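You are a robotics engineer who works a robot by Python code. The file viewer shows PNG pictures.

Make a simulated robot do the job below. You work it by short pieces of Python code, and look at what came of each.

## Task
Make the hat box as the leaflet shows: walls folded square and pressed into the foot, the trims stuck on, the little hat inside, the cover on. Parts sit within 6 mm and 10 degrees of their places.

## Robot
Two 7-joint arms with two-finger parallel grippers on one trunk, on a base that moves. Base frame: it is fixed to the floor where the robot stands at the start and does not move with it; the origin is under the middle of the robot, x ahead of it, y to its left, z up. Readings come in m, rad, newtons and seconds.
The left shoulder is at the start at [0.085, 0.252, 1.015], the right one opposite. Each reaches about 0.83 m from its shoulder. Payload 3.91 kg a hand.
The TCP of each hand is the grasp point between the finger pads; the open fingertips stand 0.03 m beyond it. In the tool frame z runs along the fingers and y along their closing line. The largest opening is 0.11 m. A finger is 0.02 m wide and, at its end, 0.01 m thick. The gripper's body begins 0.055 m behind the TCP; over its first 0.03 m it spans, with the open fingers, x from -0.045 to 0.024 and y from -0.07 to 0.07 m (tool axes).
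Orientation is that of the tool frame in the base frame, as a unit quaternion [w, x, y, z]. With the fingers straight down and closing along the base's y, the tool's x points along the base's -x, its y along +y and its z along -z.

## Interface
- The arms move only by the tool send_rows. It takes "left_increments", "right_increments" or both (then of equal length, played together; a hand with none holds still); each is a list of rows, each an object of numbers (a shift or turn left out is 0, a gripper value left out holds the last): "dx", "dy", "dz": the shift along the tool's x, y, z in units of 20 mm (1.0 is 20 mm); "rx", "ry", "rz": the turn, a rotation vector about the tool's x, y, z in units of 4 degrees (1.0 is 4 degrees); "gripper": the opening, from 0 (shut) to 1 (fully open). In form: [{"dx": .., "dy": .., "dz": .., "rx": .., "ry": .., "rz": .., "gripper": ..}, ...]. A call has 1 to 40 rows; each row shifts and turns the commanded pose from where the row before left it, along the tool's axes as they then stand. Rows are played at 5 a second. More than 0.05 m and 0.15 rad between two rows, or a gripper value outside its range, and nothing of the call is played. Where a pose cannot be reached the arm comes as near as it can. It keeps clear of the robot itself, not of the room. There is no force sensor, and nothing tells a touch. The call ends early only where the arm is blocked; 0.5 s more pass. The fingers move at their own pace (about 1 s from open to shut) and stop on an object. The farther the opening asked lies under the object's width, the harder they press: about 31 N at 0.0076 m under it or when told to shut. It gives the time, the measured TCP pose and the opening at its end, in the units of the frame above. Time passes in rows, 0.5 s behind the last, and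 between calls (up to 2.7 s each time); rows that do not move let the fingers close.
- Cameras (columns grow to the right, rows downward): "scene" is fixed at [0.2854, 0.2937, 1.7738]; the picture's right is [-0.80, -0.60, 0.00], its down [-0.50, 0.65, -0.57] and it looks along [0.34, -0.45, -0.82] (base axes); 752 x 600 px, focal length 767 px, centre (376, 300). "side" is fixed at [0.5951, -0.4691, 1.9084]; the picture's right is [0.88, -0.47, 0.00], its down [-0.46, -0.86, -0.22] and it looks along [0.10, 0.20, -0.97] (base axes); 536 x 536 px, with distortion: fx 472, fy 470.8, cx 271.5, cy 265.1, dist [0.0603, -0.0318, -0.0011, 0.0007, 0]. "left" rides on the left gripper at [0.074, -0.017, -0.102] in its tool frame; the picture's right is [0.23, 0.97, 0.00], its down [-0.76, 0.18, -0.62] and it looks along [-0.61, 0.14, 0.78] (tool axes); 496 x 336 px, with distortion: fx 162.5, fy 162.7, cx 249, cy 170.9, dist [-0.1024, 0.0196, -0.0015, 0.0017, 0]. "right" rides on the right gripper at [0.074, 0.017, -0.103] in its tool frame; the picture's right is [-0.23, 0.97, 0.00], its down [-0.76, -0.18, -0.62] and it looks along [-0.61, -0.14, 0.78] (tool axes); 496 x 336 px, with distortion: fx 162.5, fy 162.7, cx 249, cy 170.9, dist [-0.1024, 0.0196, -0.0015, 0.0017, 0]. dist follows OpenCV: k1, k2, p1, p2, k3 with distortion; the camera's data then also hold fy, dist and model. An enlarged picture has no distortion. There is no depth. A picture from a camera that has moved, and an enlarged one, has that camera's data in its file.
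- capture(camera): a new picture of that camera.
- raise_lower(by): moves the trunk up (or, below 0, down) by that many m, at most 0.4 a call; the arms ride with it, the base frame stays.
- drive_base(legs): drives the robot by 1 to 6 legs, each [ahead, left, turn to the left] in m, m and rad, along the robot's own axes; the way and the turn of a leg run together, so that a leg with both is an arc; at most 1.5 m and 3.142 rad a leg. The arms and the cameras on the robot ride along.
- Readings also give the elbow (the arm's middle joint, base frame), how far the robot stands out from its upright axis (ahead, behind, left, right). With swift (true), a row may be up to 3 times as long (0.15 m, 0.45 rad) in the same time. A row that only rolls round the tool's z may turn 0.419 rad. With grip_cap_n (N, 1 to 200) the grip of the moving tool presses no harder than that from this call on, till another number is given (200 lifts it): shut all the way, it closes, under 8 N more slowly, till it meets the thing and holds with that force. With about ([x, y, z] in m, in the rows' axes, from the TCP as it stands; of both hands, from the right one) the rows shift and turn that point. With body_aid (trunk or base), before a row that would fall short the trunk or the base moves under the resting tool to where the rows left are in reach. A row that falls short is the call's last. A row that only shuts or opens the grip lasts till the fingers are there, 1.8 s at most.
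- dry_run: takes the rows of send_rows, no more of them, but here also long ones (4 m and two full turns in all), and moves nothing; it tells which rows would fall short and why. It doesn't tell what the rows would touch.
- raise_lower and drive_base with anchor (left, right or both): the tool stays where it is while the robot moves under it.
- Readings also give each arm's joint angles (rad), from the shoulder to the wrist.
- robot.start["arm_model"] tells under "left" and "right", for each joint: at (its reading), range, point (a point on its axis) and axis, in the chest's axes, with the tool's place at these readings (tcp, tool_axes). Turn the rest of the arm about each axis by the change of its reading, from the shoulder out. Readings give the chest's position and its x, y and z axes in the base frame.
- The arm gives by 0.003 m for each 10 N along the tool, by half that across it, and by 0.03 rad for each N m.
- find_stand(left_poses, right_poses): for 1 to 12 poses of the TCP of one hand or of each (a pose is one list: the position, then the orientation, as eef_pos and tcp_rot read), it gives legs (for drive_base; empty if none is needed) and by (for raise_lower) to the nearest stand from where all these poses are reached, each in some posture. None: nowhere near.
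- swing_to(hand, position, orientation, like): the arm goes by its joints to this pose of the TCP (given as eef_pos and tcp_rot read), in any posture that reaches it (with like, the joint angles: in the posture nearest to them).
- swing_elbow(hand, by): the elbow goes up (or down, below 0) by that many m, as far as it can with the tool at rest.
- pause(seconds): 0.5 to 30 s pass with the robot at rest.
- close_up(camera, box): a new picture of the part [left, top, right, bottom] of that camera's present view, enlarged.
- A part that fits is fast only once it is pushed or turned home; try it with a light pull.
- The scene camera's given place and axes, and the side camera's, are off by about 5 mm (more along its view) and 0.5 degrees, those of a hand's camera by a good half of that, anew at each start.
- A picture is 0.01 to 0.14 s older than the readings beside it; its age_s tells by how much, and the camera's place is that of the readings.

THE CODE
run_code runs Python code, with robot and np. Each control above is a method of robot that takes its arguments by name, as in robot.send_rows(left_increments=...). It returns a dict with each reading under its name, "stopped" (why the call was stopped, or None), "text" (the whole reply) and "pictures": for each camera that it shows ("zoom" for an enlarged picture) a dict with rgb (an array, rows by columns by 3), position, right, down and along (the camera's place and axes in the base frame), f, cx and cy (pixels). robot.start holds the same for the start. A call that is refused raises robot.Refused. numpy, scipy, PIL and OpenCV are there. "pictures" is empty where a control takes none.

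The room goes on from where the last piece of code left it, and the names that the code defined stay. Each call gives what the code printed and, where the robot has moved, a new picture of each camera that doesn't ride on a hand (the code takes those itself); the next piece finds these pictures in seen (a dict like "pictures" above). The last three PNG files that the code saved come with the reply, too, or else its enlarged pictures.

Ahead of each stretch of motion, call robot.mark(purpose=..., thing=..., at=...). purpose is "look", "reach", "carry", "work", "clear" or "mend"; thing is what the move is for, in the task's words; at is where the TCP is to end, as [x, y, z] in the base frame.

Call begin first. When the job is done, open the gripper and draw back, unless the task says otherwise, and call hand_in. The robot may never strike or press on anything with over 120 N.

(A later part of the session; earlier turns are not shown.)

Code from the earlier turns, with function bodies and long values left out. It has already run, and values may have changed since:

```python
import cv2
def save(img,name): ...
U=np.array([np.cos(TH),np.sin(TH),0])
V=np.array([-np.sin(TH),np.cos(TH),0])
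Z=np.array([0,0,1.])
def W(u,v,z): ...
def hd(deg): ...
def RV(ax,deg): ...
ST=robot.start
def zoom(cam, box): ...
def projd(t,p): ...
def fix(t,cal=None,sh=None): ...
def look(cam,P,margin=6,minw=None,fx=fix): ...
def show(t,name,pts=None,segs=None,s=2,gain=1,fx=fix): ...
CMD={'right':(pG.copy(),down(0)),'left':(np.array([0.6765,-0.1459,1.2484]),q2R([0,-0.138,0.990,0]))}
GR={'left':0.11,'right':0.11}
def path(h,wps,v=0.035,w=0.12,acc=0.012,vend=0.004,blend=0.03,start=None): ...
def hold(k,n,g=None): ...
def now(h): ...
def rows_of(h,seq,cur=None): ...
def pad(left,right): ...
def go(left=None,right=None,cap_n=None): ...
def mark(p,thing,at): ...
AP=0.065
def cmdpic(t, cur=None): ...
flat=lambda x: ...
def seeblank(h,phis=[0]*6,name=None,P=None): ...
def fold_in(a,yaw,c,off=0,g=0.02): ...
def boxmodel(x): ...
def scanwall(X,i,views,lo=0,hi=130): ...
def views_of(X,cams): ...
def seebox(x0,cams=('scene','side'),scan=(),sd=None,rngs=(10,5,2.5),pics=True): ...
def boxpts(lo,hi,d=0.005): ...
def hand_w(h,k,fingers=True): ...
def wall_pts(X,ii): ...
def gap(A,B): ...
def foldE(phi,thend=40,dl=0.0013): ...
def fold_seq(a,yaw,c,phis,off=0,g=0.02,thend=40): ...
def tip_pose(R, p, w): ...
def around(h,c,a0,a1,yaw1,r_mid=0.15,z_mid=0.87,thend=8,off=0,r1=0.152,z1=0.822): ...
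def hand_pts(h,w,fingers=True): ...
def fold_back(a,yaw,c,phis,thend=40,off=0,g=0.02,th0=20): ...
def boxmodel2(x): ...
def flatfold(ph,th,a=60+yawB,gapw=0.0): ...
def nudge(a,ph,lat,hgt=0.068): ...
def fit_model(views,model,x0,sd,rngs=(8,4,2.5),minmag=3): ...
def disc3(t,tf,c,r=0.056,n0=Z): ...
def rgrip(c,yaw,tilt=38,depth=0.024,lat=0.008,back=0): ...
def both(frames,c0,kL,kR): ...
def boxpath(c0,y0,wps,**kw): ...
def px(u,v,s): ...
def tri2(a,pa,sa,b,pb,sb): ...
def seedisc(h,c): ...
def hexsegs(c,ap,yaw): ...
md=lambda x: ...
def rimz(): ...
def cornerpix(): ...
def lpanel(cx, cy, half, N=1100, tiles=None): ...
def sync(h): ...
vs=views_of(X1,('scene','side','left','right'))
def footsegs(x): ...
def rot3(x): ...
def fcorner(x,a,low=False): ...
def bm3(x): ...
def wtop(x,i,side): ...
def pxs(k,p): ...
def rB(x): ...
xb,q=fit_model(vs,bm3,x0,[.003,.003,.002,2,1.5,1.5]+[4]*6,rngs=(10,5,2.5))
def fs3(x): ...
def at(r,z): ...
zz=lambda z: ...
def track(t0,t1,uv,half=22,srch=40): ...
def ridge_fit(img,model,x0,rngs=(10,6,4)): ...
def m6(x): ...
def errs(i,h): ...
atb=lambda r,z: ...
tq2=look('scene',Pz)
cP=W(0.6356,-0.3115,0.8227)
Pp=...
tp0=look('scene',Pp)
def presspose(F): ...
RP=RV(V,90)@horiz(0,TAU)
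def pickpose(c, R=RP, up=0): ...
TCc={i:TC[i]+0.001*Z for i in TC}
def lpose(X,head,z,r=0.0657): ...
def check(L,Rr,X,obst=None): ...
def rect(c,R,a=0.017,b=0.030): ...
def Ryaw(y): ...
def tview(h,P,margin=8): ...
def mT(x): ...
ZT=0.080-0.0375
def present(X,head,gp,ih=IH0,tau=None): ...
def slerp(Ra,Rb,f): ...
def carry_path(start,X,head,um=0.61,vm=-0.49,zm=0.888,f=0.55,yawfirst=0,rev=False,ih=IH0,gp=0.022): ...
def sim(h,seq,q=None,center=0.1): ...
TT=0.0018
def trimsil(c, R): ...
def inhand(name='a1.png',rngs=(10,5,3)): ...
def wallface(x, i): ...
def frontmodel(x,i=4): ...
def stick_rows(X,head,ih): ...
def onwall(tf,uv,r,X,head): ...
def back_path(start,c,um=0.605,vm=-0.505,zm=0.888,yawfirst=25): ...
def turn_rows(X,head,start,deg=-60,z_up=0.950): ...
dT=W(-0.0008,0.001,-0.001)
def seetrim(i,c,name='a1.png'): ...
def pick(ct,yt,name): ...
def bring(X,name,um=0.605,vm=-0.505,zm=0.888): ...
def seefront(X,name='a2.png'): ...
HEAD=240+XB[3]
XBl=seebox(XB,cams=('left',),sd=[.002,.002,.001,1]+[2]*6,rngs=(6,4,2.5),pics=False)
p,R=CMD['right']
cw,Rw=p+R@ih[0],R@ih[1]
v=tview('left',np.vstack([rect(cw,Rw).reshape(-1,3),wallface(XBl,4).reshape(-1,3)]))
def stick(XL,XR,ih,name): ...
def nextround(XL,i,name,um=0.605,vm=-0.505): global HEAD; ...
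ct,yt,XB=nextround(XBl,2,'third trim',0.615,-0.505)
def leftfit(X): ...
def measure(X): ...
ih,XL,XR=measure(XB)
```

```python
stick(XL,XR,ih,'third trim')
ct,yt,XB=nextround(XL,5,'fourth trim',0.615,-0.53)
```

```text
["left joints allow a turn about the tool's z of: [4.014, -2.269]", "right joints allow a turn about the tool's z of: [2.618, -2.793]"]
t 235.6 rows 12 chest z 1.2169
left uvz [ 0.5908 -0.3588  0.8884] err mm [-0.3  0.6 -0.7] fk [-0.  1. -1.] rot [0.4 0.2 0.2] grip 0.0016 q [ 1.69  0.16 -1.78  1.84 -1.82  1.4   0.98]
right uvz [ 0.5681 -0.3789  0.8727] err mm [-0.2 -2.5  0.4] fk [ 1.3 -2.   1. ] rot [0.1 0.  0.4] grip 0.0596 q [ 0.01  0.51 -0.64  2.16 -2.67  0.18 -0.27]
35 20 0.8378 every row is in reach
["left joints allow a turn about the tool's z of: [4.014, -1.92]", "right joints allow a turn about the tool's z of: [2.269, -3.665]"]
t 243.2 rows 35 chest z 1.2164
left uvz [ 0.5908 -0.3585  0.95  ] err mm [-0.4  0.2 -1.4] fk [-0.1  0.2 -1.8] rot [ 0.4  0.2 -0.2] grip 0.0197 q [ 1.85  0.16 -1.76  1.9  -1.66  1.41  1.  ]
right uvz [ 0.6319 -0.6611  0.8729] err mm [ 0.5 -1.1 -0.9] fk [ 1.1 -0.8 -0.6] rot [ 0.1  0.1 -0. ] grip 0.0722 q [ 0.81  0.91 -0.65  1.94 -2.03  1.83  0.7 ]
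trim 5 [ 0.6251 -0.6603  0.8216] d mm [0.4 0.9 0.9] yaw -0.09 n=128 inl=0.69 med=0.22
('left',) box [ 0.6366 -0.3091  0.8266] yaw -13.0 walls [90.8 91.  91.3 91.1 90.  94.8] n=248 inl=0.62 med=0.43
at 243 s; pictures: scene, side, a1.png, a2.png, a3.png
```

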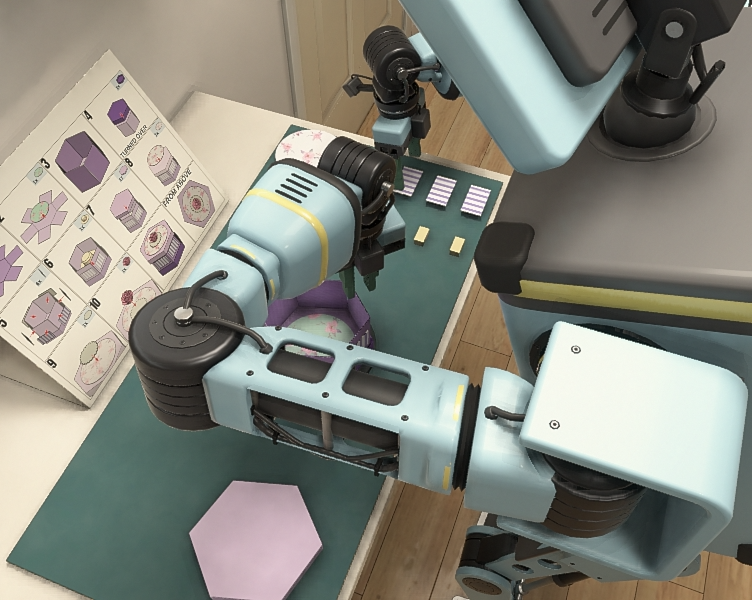

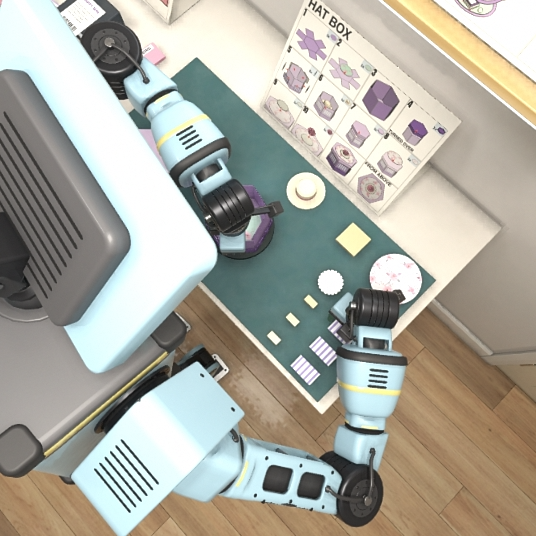

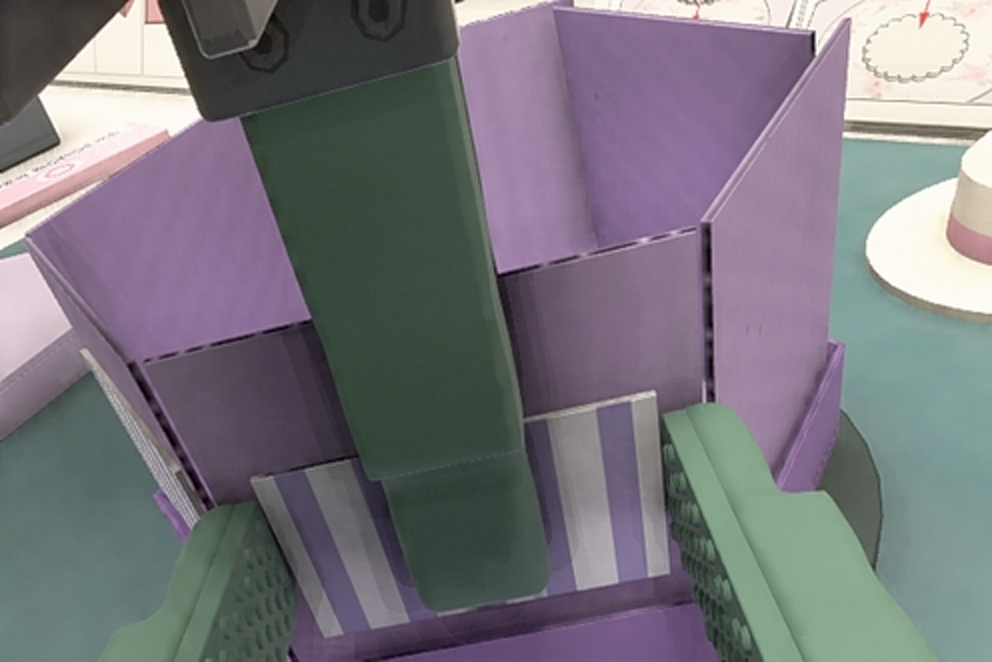

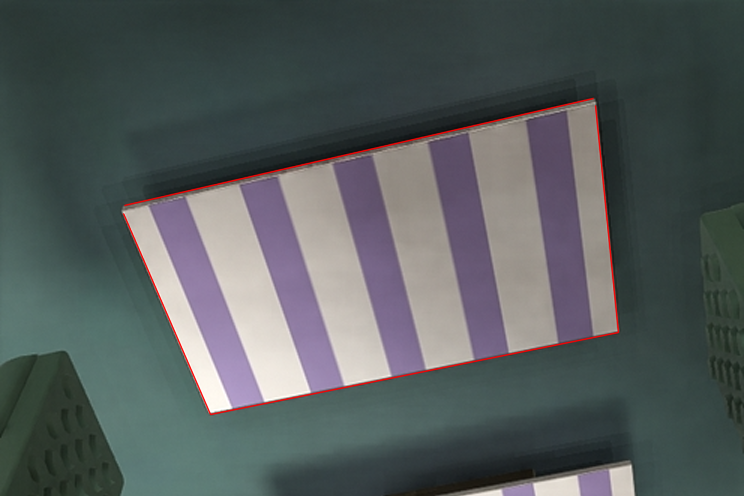

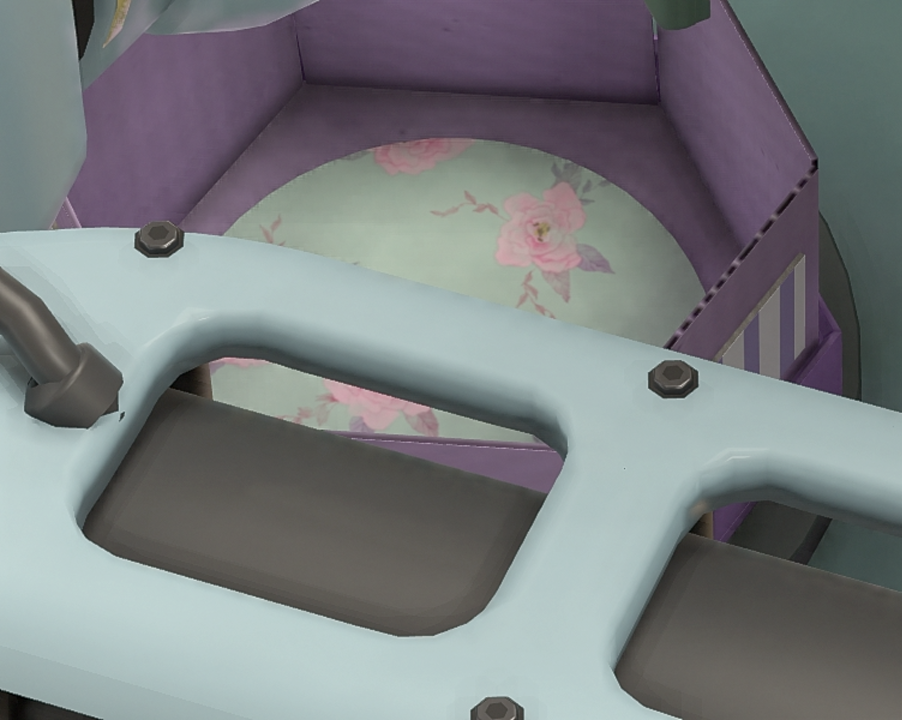

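```python
def turn_rows(X,head,start,deg=-60,z_up=0.950,shift=None):
    p,R,g=start; n=12; f=(1-np.cos(np.pi*np.arange(1,n+1)/n))/2; c=X[:3]
    sh=np.r_[(cP-c)[:2],0] if shift is None else shift
    L=[(c+a*sh+RV(Z,deg*a)@(p-c),RV(Z,deg*a)@R,0.0) for a in f]
    L+=hold(L[-1],2,0.016)
    L+=path('left',[(np.r_[L[-1][0][:2],z_up],L[-1][1],0.02)],v=0.022,acc=0.012,vend=0.006,start=L[-1])
    pl_,Rl2=lpose(np.r_[c+sh,X[3:]],head,z_up,0.066)
    L+=path('left',[(pl_,Rl2,0.02)],v=0.03,w=0.13,acc=0.012,start=L[-1])
    return L
pick(ct,yt,'fourth trim'); bring(XB,'fourth trim',0.615,-0.53)
ih,XL,XR=measure(XB)
```

```text
["right joints allow a turn about the tool's z of: [2.443, -3.665]"]
t 245.6 rows 8 chest z 1.215
left uvz [ 0.5908 -0.3585  0.95  ] err mm [-0.6  0.4 -1.4] fk [-0.5  1.  -1.3] rot [ 0.4  0.2 -0.3] grip 0.0197 q [ 1.85  0.16 -1.75  1.91 -1.66  1.41  1.  ]
right uvz [ 0.6322 -0.6603  0.8485] err mm [-0.2 -0.3  0.1] fk [ 0.8  0.9 -0.3] rot [-0.   0.1  0.1] grip 0.06 q [ 0.8   0.91 -0.7   1.9  -2.06  1.77  0.7 ]
23 0.8364 every row is in reach
["left joints allow a turn about the tool's z of: [4.014, -2.269]", "right joints allow a turn about the tool's z of: [2.443, -2.967]"]
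t 250.4 rows 22 chest z 1.2169
left uvz [ 0.5916 -0.3574  0.924 ] err mm [-0.9 -0.5 -2.4] fk [-1.4  0.  -2.1] rot [ 0.3  0.1 -0.3] grip 0.0197 q [ 1.8   0.16 -1.8   1.88 -1.72  1.38  1.  ]
right uvz [ 0.557  -0.3945  0.8733] err mm [-0.5 -1.   0.7] fk [-0.2 -1.3  0.8] rot [ 0.  -0.  -0.2] grip 0.06 q [-0.04  0.55 -0.6   2.19 -2.57  0.16 -0.37]
in hand mm [-0.4  0.1 -0.1] rot z,u,v [-0.5  0.3 -1.2] n=125 inl=0.91 med=0.08
('left',) box [ 0.6374 -0.3087  0.8249] yaw -12.7 walls [90.5 89.9 89.6 91.2 88.9 94.8] n=248 inl=0.67 med=0.28
right cam: box lat,rad,z mm [-2.5 -0.5 -1.7] n=71 inl=0.92 med=0.41
at 250 s; pictures: scene, side, a1.png, a2.png, a3.png
```

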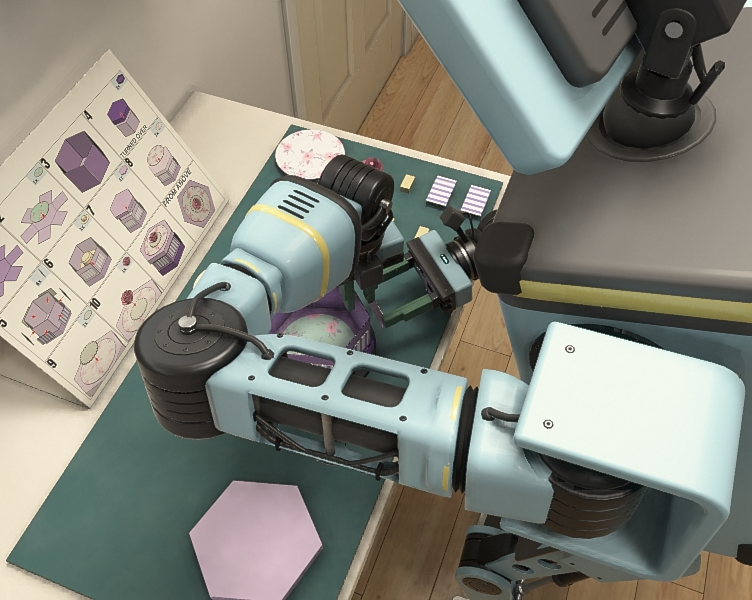

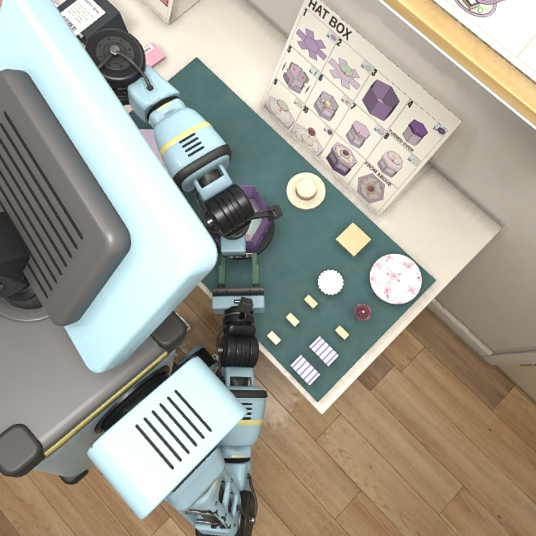

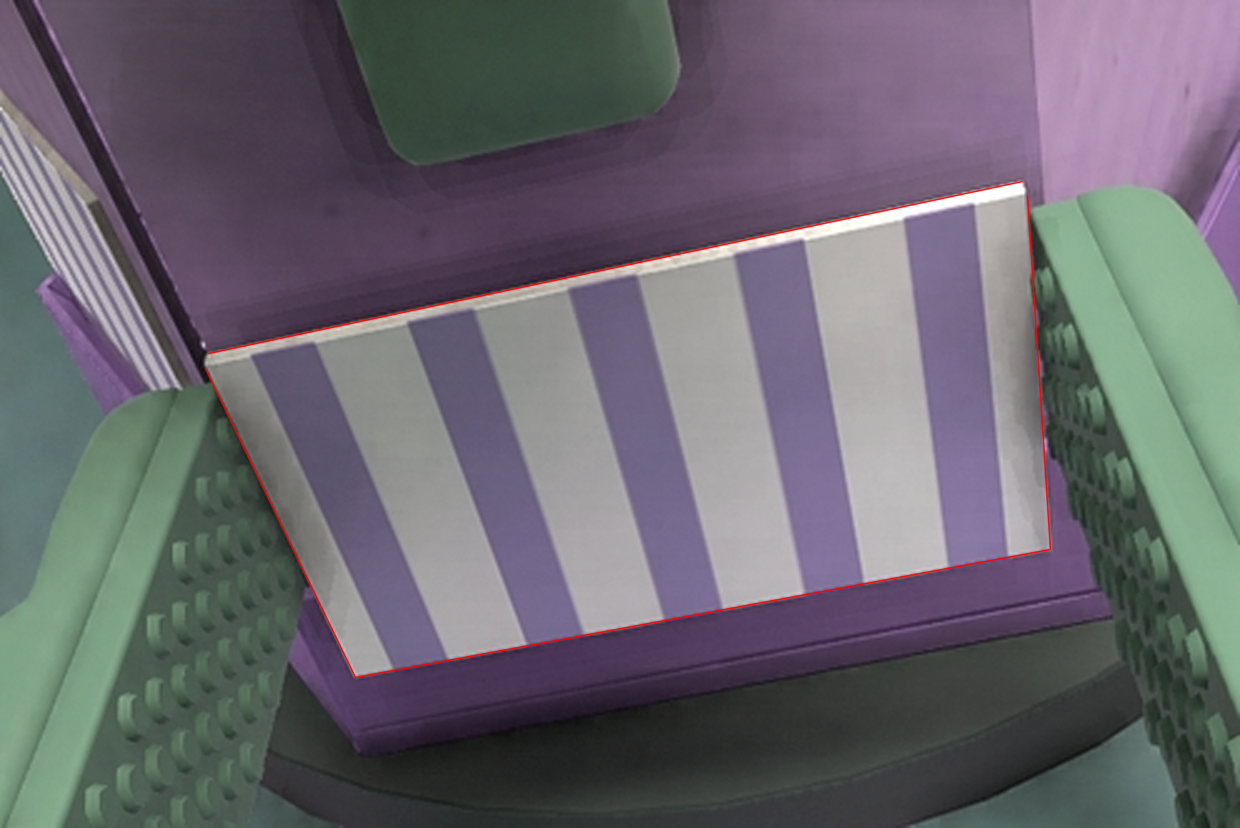

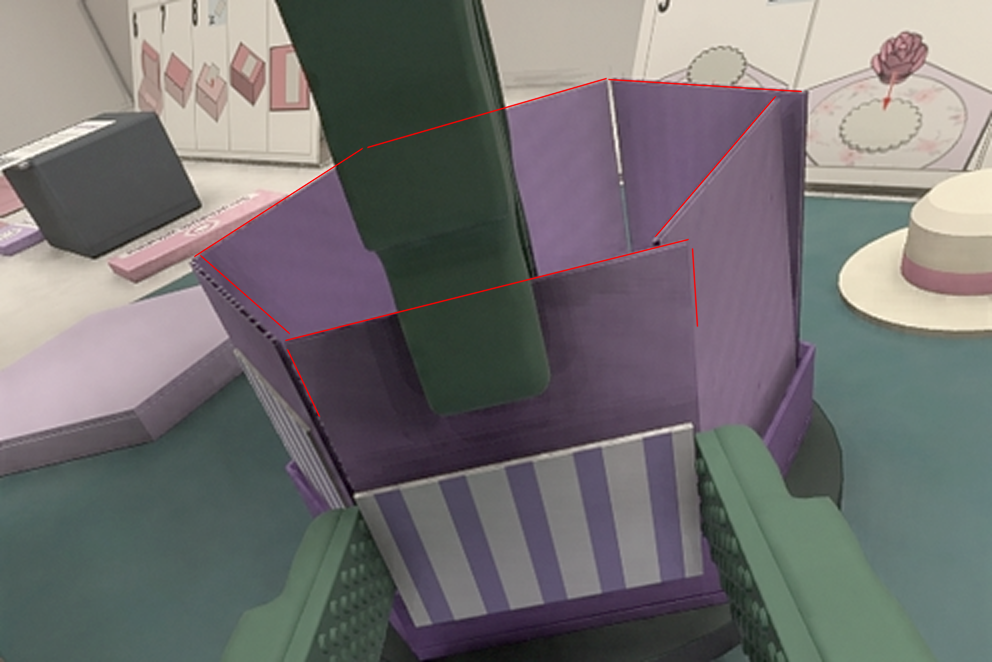

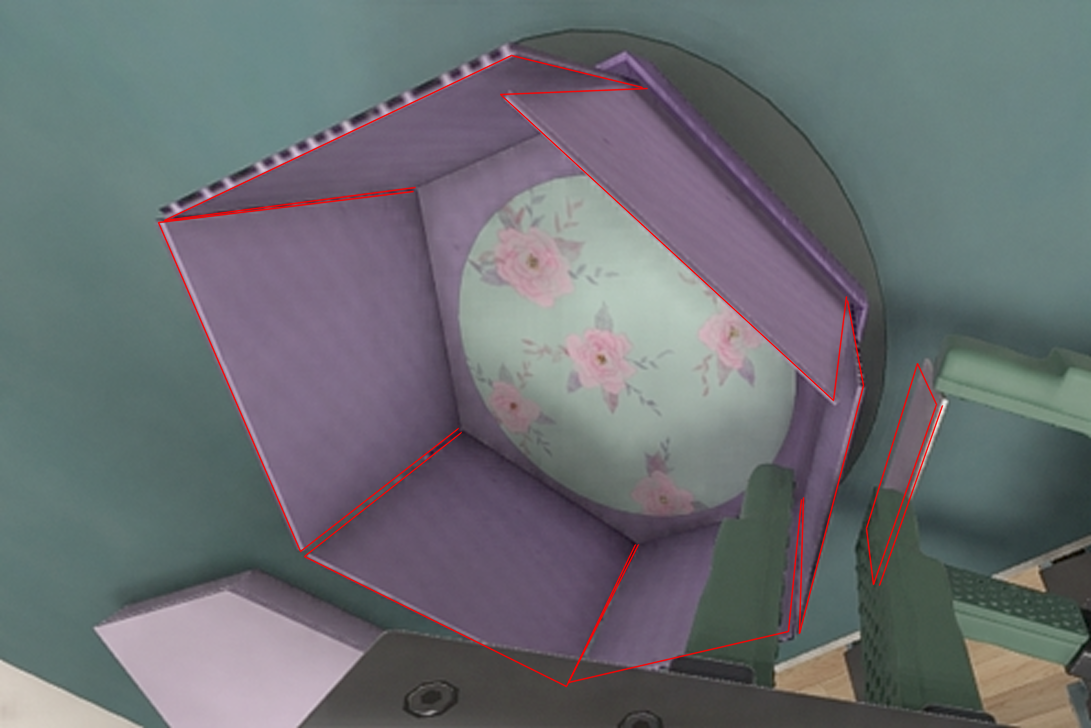

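```python
def circsegs(c,r,n=48): a=np.linspace(0,360,n+1); P=np.array([c+r*hd(t) for t in a]); return np.stack([P[:-1],P[1:]],1)
def floorfit(X,cam='left',name='a1.png'):
    v=tview(cam,hexsegs(X[:3],AP,X[3]).reshape(-1,3),margin=6)
    m=lambda x:circsegs(X[:3]+x[0]*U+x[1]*V+0.001*Z,x[2],24)
    def m(x):
        S=circsegs(X[:3]+x[0]*U+x[1]*V+0.001*Z,x[2]*1.0029,24); return S
    x,q=fit_model([v],m,[0,0,0.05],[.004,.004,.002],rngs=(16,8,4,3)); print('disc off mm',(x*1000).round(1),q)
    show(v[0],name,segs=list(m(x))+list(hexsegs(X[:3],AP,X[3])),fx=lambda _:v[1],s=2.5,gain=1.5)
floorfit(XL)
print(md if 'md' in globals() else None)
```

```text
disc off mm [-0.5  2.9 56.2] n=72 inl=0.89 med=0.30
<function <lambda> at 0x7f5582b76840>
at 250 s; pictures: a1.png
```

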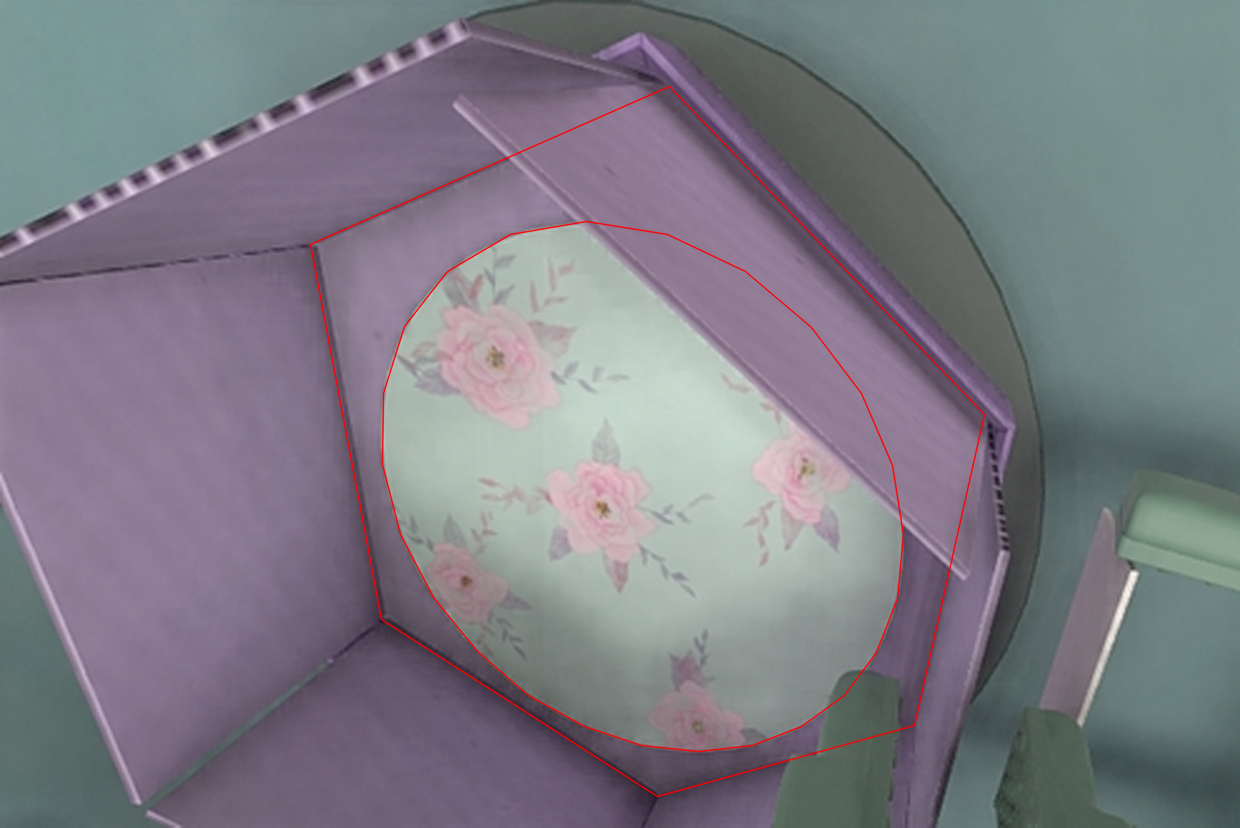

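```python
def floorfit2(v,X,name=None,s=2.2):
    # floor hexagon (far edges) and disc fitted in one picture at a fixed height
    tf=v[1]; out=[]
    def mh(x): return hexsegs(X[:3]+x[0]*U+x[1]*V,AP,X[3]+x[2])
    vis=[i for i,sg in enumerate(mh([0,0,0])) if (tf['position']-sg.mean(0))@(sg.mean(0)-X[:3])<-0.0012]
    xh,q1=fit_model([(v[0],tf,vis)],mh,[0,0,0],[.003,.003,1.5],rngs=(8,4,3),minmag=1.5)
    c=X[:3]+xh[0]*U+xh[1]*V
    m=lambda x:circsegs(c+x[0]*U+x[1]*V+0.001*Z,x[2]*1.0029,24)
    x,q=fit_model([v[:2]],m,[0,0,0.0558],[.003,.003,.0003],rngs=(14,8,4,3))
    d=x[0]*U+x[1]*V; print('vis',vis,'hex',(xh[:2]*1000).round(1),xh[2].round(1),q1,'| disc off',(x*1000).round(1),'towards',round(np.degrees(np.arctan2(x[1],x[0]))),q)
    if name: show(v[0],name,segs=list(m(x))+list(mh(xh)),fx=lambda _:tf,s=s,gain=1.5)
floorfit2(vs[2],np.r_[xb[:3],xb[3]],'a1.png')
floorfit2(vs[1],np.r_[xb[:3],xb[3]],'a2.png')
floorfit2((tp0,fix(tp0)),np.r_[W(0.6356,-0.3115,0.8225),-14],'a3.png',1.5)
floorfit2((tq2,fix(tq2)),np.r_[W(0.7925,-0.0787,0.812),0.5])
floorfit2(tview('left',hexsegs(XL[:3],AP,XL[3]).reshape(-1,3),margin=6),XL)
```

```text
vis [0, 1, 4, 5] hex [ 1.5 -2.2] -0.3 n=35 inl=0.66 med=0.36 | disc off [ 0.1  1.  56.7] towards 84 n=56 inl=0.75 med=0.41
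vis [0, 1, 5] hex [0.6 0.1] -1.0 n=58 inl=0.50 med=0.74 | disc off [ 1.2 -0.4 55.6] towards -19 n=54 inl=0.48 med=0.74
vis [3, 4, 5] hex [-0.7  1. ] -0.8 n=49 inl=0.39 med=1.00 | disc off [-3.8  0.4 57.5] towards 174 n=81 inl=0.36 med=1.22
vis [0, 3, 4, 5] hex [ 0.9 -0.5] -0.2 n=74 inl=0.57 med=0.49 | disc off [ 0.5 -1.5 56.3] towards -71 n=61 inl=0.52 med=0.63
vis [0, 1, 2, 5] hex [-0.6 -1.3] 0.2 n=75 inl=0.72 med=0.43 | disc off [ 0.1  4.2 56.2] towards 89 n=71 inl=0.90 med=0.32
at 250 s; pictures: a1.png, a2.png, a3.png
```

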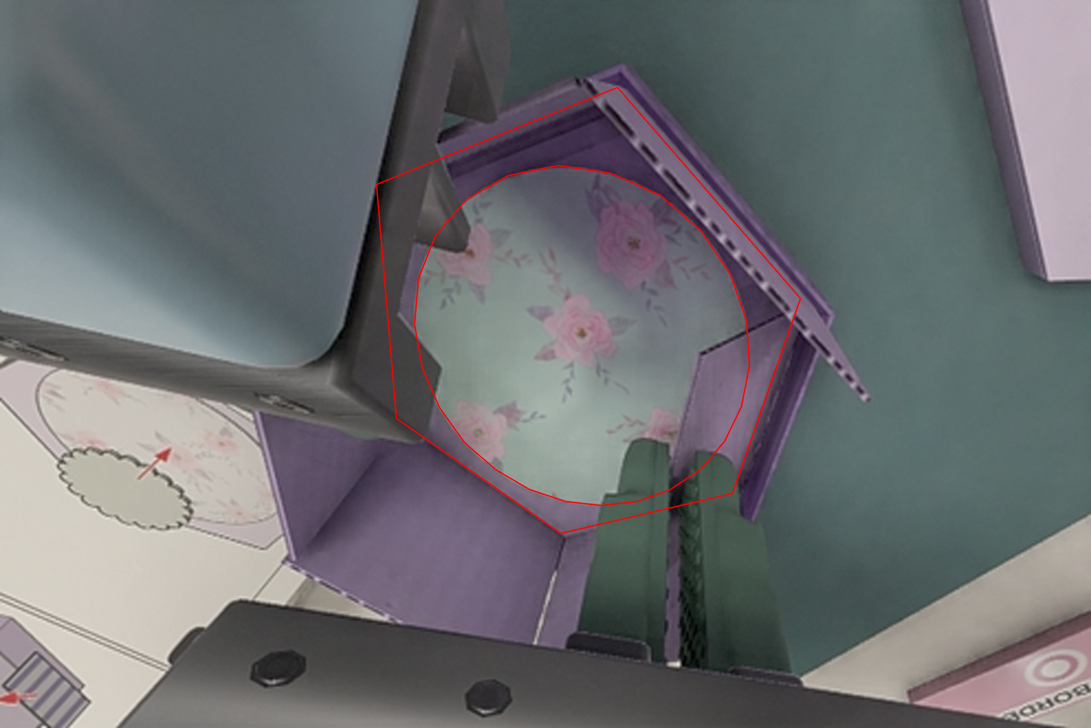

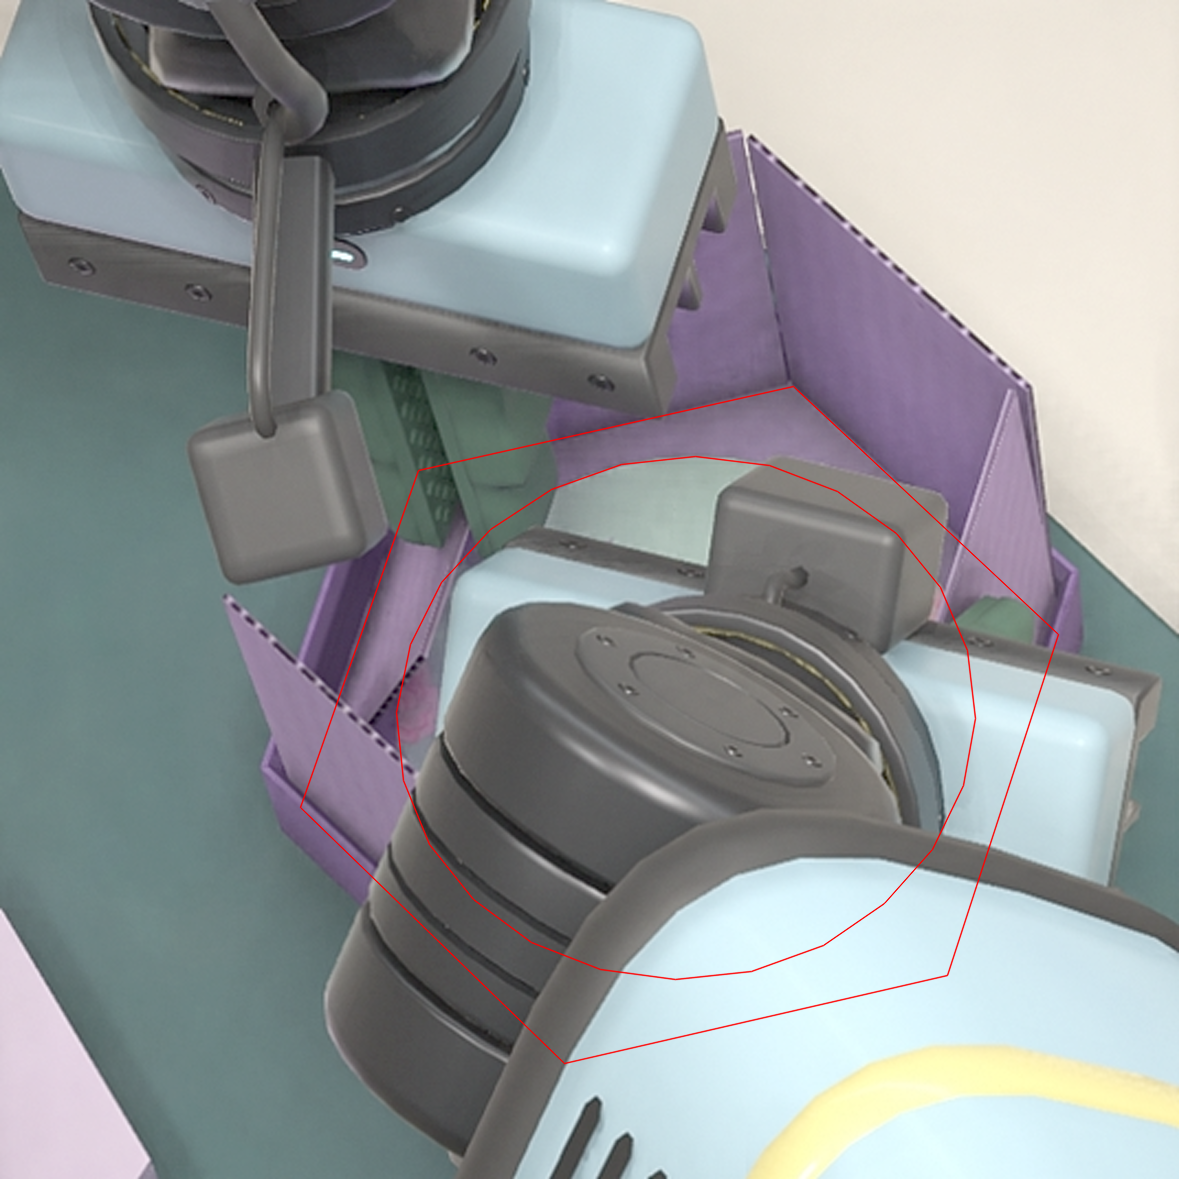

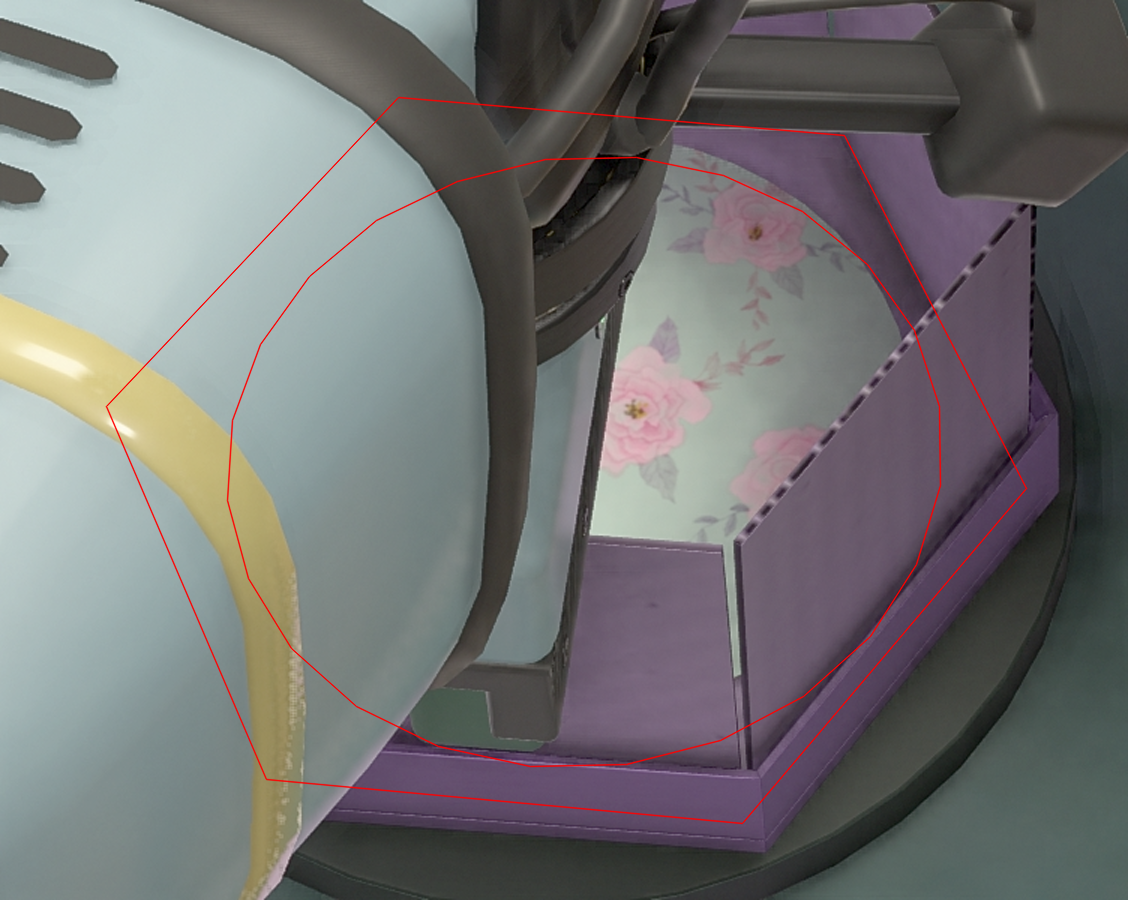

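```python
def topview(t,tf,c,half=0.08,N=480,yaw=0):
    a=np.linspace(half,-half,N); A,B=np.meshgrid(a,a,indexing='ij')   # rows: +u up ; cols: +v left
    P=c+A[...,None]*hd(yaw)+B[...,None]*hd(yaw+90); uv=projd(tf,P.reshape(-1,3)).reshape(N,N,2).astype(np.float32)
    im=cv2.remap(np.asarray(t['rgb']),uv[...,0],uv[...,1],cv2.INTER_CUBIC); return np.clip(255*(im/255.)**(1/1.3),0,255).astype(np.uint8)
def draw_ref(im,half=0.08,R_=0.056):
    N=im.shape[0]; k=N/2/half; im=np.ascontiguousarray(im)
    cv2.circle(im,(N//2,N//2),int(R_*k),(255,0,0),1)
    P=[(N/2-AP/np.cos(np.pi/6)*np.sin(np.radians(30+60*i))*k,N/2-AP/np.cos(np.pi/6)*np.cos(np.radians(30+60*i))*k) for i in range(7)]
    for a,b in zip(P,P[1:]): cv2.line(im,tuple(map(int,a)),tuple(map(int,b)),(255,0,0),1)
    return im
st=robot.start['pictures']['side']; st=dict(st); st['cam']='side'
ims=[topview(st,fix(st),W(0.806,-0.527,0.821))]
ims.append(draw_ref(topview(*vs[2],np.r_[xb[:2],0.8135],yaw=xb[3])))
v=tview('left',hexsegs(XL[:3],AP,XL[3]).reshape(-1,3),margin=6)
ims.append(draw_ref(topview(*v,XL[:3]+0.001*Z,yaw=XL[3]-180)))
save(np.hstack(ims),'a1.png')
save(lpanel(562,310,0.045,900),'a2.png')
```

```text
at 250 s; pictures: a1.png, a2.png
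```

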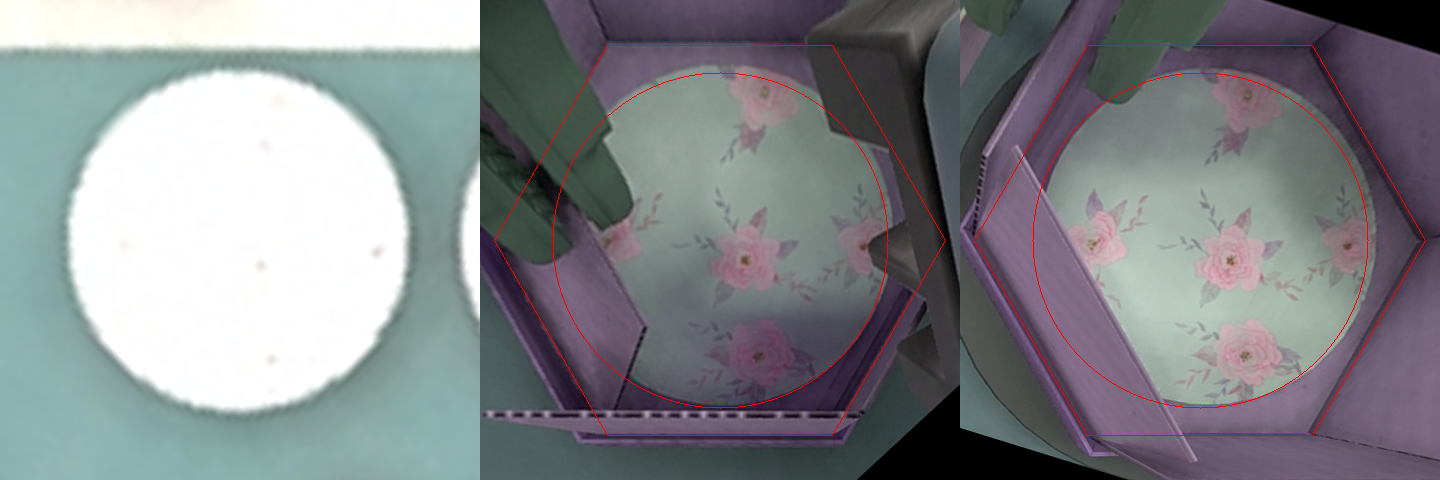

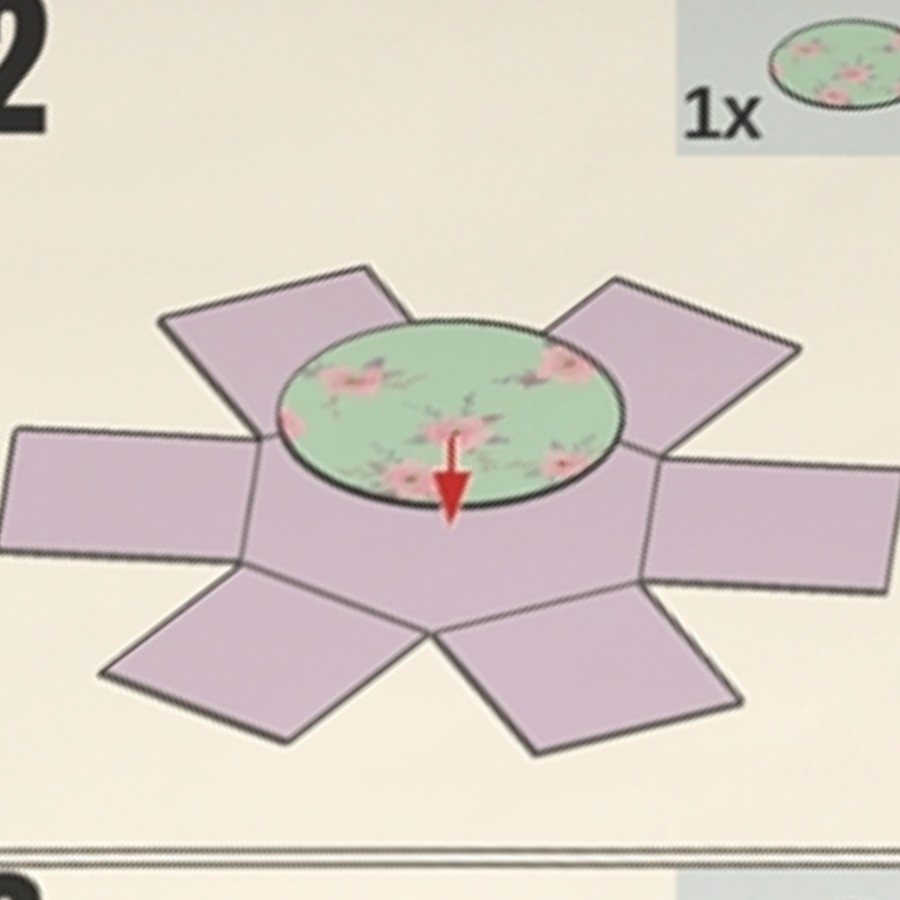

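```python
stick(XL,XR,ih,'fourth trim')
ct,yt,XB=nextround(XL,4,'fifth trim',0.605,-0.53)
```

```text
["left joints allow a turn about the tool's z of: [4.014, -2.269]", "right joints allow a turn about the tool's z of: [2.269, -2.967]"]
t 253.7 rows 12 chest z 1.2154
left uvz [ 0.5925 -0.3573  0.8884] err mm [-1.7  0.7 -1.3] fk [-3.1  0.9 -1.3] rot [ 0.3 -0.  -0. ] grip 0.0016 q [ 1.75  0.15 -1.84  1.85 -1.78  1.34  1.  ]
right uvz [ 0.5701 -0.378   0.8733] err mm [-0.2 -3.4 -0.9] fk [-1.3 -1.9  0.7] rot [-0.   0.1  0.1] grip 0.06 q [ 0.    0.48 -0.61  2.17 -2.53  0.21 -0.43]
35 21 0.8384 every row is in reach
["left joints allow a turn about the tool's z of: [4.014, -1.92]", "right joints allow a turn about the tool's z of: [2.269, -3.84]"]
t 261.3 rows 35 chest z 1.2154
left uvz [ 0.5903 -0.3595  0.95  ] err mm [-1.6 -0.1 -2.5] fk [-2.3 -0.9 -1.2] rot [0.1 0.1 0.1] grip 0.0187 q [ 1.91  0.15 -1.8   1.91 -1.63  1.35  1.02]
right uvz [ 0.5718 -0.6611  0.8729] err mm [ 0.4 -0.2  0.9] fk [-0.1 -1.9  1.3] rot [-0.1 -0.2 -0.1] grip 0.0715 q [ 0.62  1.02 -0.56  2.16 -2.01  1.8   0.8 ]
trim 4 [ 0.5648 -0.6597  0.8206] d mm [ 0.2  1.4 -0.1] yaw 0.09 n=129 inl=0.83 med=0.26
('left',) box [ 0.637  -0.3125  0.8267] yaw -13.4 walls [90.7 90.9 91.2 90.5 94.2 89.6] n=230 inl=0.63 med=0.36
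at 261 s; pictures: scene, side, a1.png, a2.png, a3.png
```

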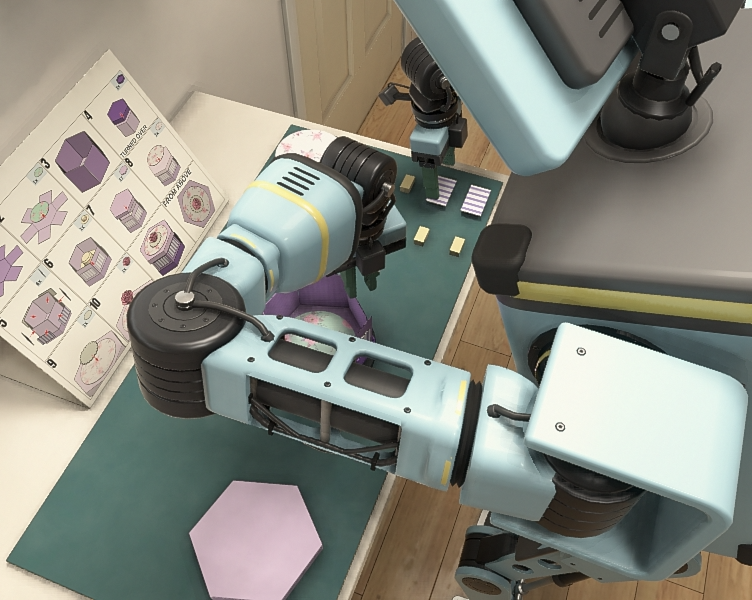

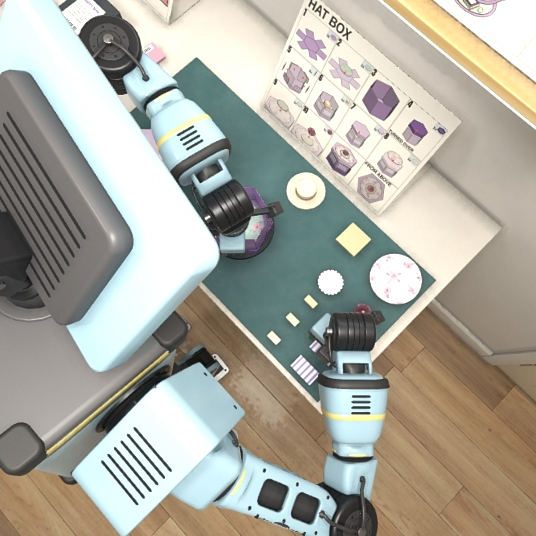

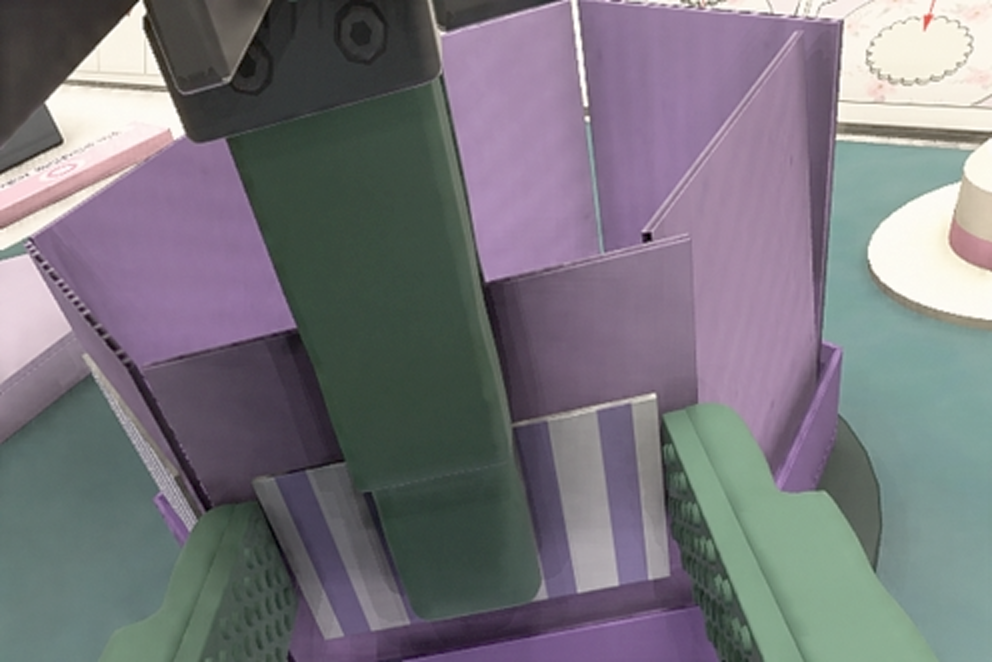

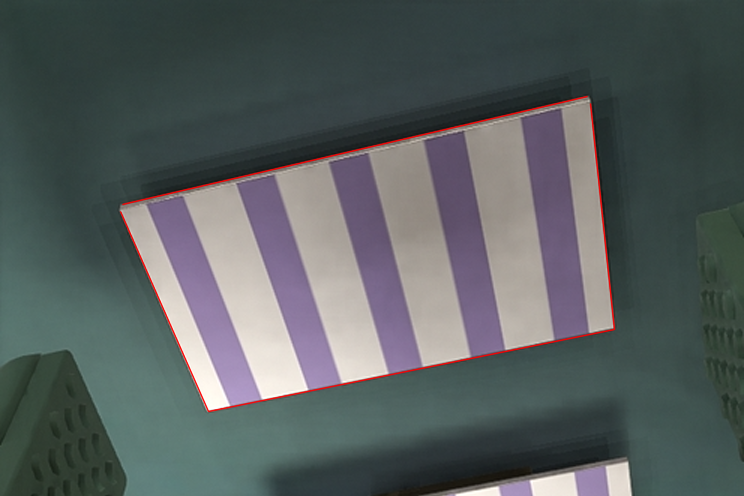

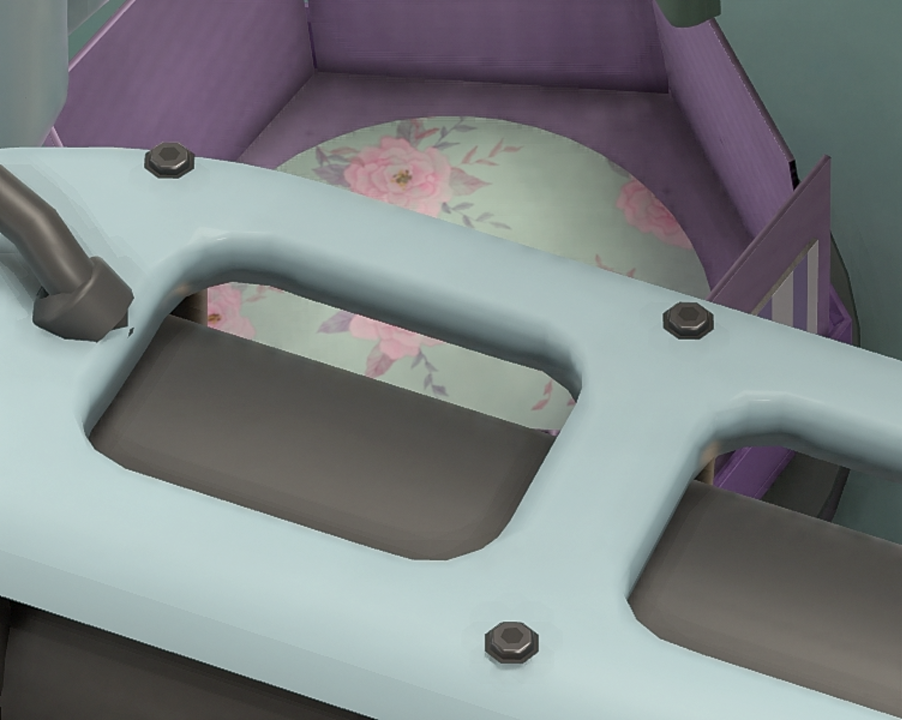

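```python
def bring(X,name,um=0.605,vm=-0.505,zm=0.888,r0=0.066):
    head=240+X[3]
    Rr=carry_path(now('right'),X,head,um,vm,zm,yawfirst=25)
    pl_,Rl2=lpose(X,head,0.924,r0)
    s=path('left',[(np.r_[pl_[:2],0.945],Rl2,0.02),(pl_,Rl2,0.02)],v=0.006,acc=0.004,blend=0.002); L=hold(now('left'),len(Rr)-len(s)-1)+s
    S,n=pad(L,Rr); G=[gap(hand_w('left',a),hand_w('right',b)) for a,b in zip(S['left'],S['right'])]
    low=min(hand_w('right',k)[:,2].min() for k in Rr[2:])
    r=robot.dry_run(**{h+'_increments':rows_of(h,s) for h,s in S.items()}); print(min(G),round(low,4),r['text'][:200])
    assert min(G)>=17 and low>0.832 and 'every row' in r['text']
    mark('carry',name,Rr[-1][0]); go(left=L,right=Rr)
pick(ct,yt,'fifth trim'); bring(XB,'fifth trim',0.605,-0.53,r0=0.0605)
ih,XL,XR=measure(XB)
```

```text
["right joints allow a turn about the tool's z of: [2.443, -3.84]"]
t 263.9 rows 8 chest z 1.2154
left uvz [ 0.5903 -0.3595  0.95  ] err mm [-1.4  0.2 -2.4] fk [-1.6 -0.5 -0.5] rot [0.2 0.  0.1] grip 0.0187 q [ 1.91  0.15 -1.8   1.91 -1.63  1.35  1.02]
right uvz [ 0.572  -0.6597  0.8475] err mm [ 1.1  1.2 -0.2] fk [ 0.4 -1.1  0.7] rot [0.2 0.1 0.3] grip 0.0594 q [ 0.6   1.   -0.59  2.11 -2.06  1.74  0.77]
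24 0.8362 every row is in reach
["left joints allow a turn about the tool's z of: [4.014, -2.269]", "right joints allow a turn about the tool's z of: [2.443, -2.967]"]
t 268.8 rows 22 chest z 1.2155
left uvz [ 0.5955 -0.3565  0.924 ] err mm [-0.7  0.5 -2.1] fk [-1.5 -0.1 -2.3] rot [0.2 0.  0.1] grip 0.0187 q [ 1.86  0.15 -1.85  1.88 -1.68  1.31  1.  ]
right uvz [ 0.5569 -0.3974  0.8733] err mm [-0.8  0.5  0.8] fk [ 0.7 -0.6  0.1] rot [ 0.  -0.   0.2] grip 0.0595 q [-0.05  0.54 -0.58  2.2  -2.53  0.16 -0.41]
in hand mm [-0.8  0.1  0.9] rot z,u,v [-0.5  0.6 -0.8] n=125 inl=0.87 med=0.09
('left',) box [ 0.6365 -0.312   0.8249] yaw -13.4 walls [90.3 90.1 90.3 90.5 94.6 89.4] n=233 inl=0.64 med=0.29
right cam: box lat,rad,z mm [-2.2  2.  -2. ] n=72 inl=0.62 med=0.44
at 269 s; pictures: scene, side, a1.png, a2.png, a3.png
```

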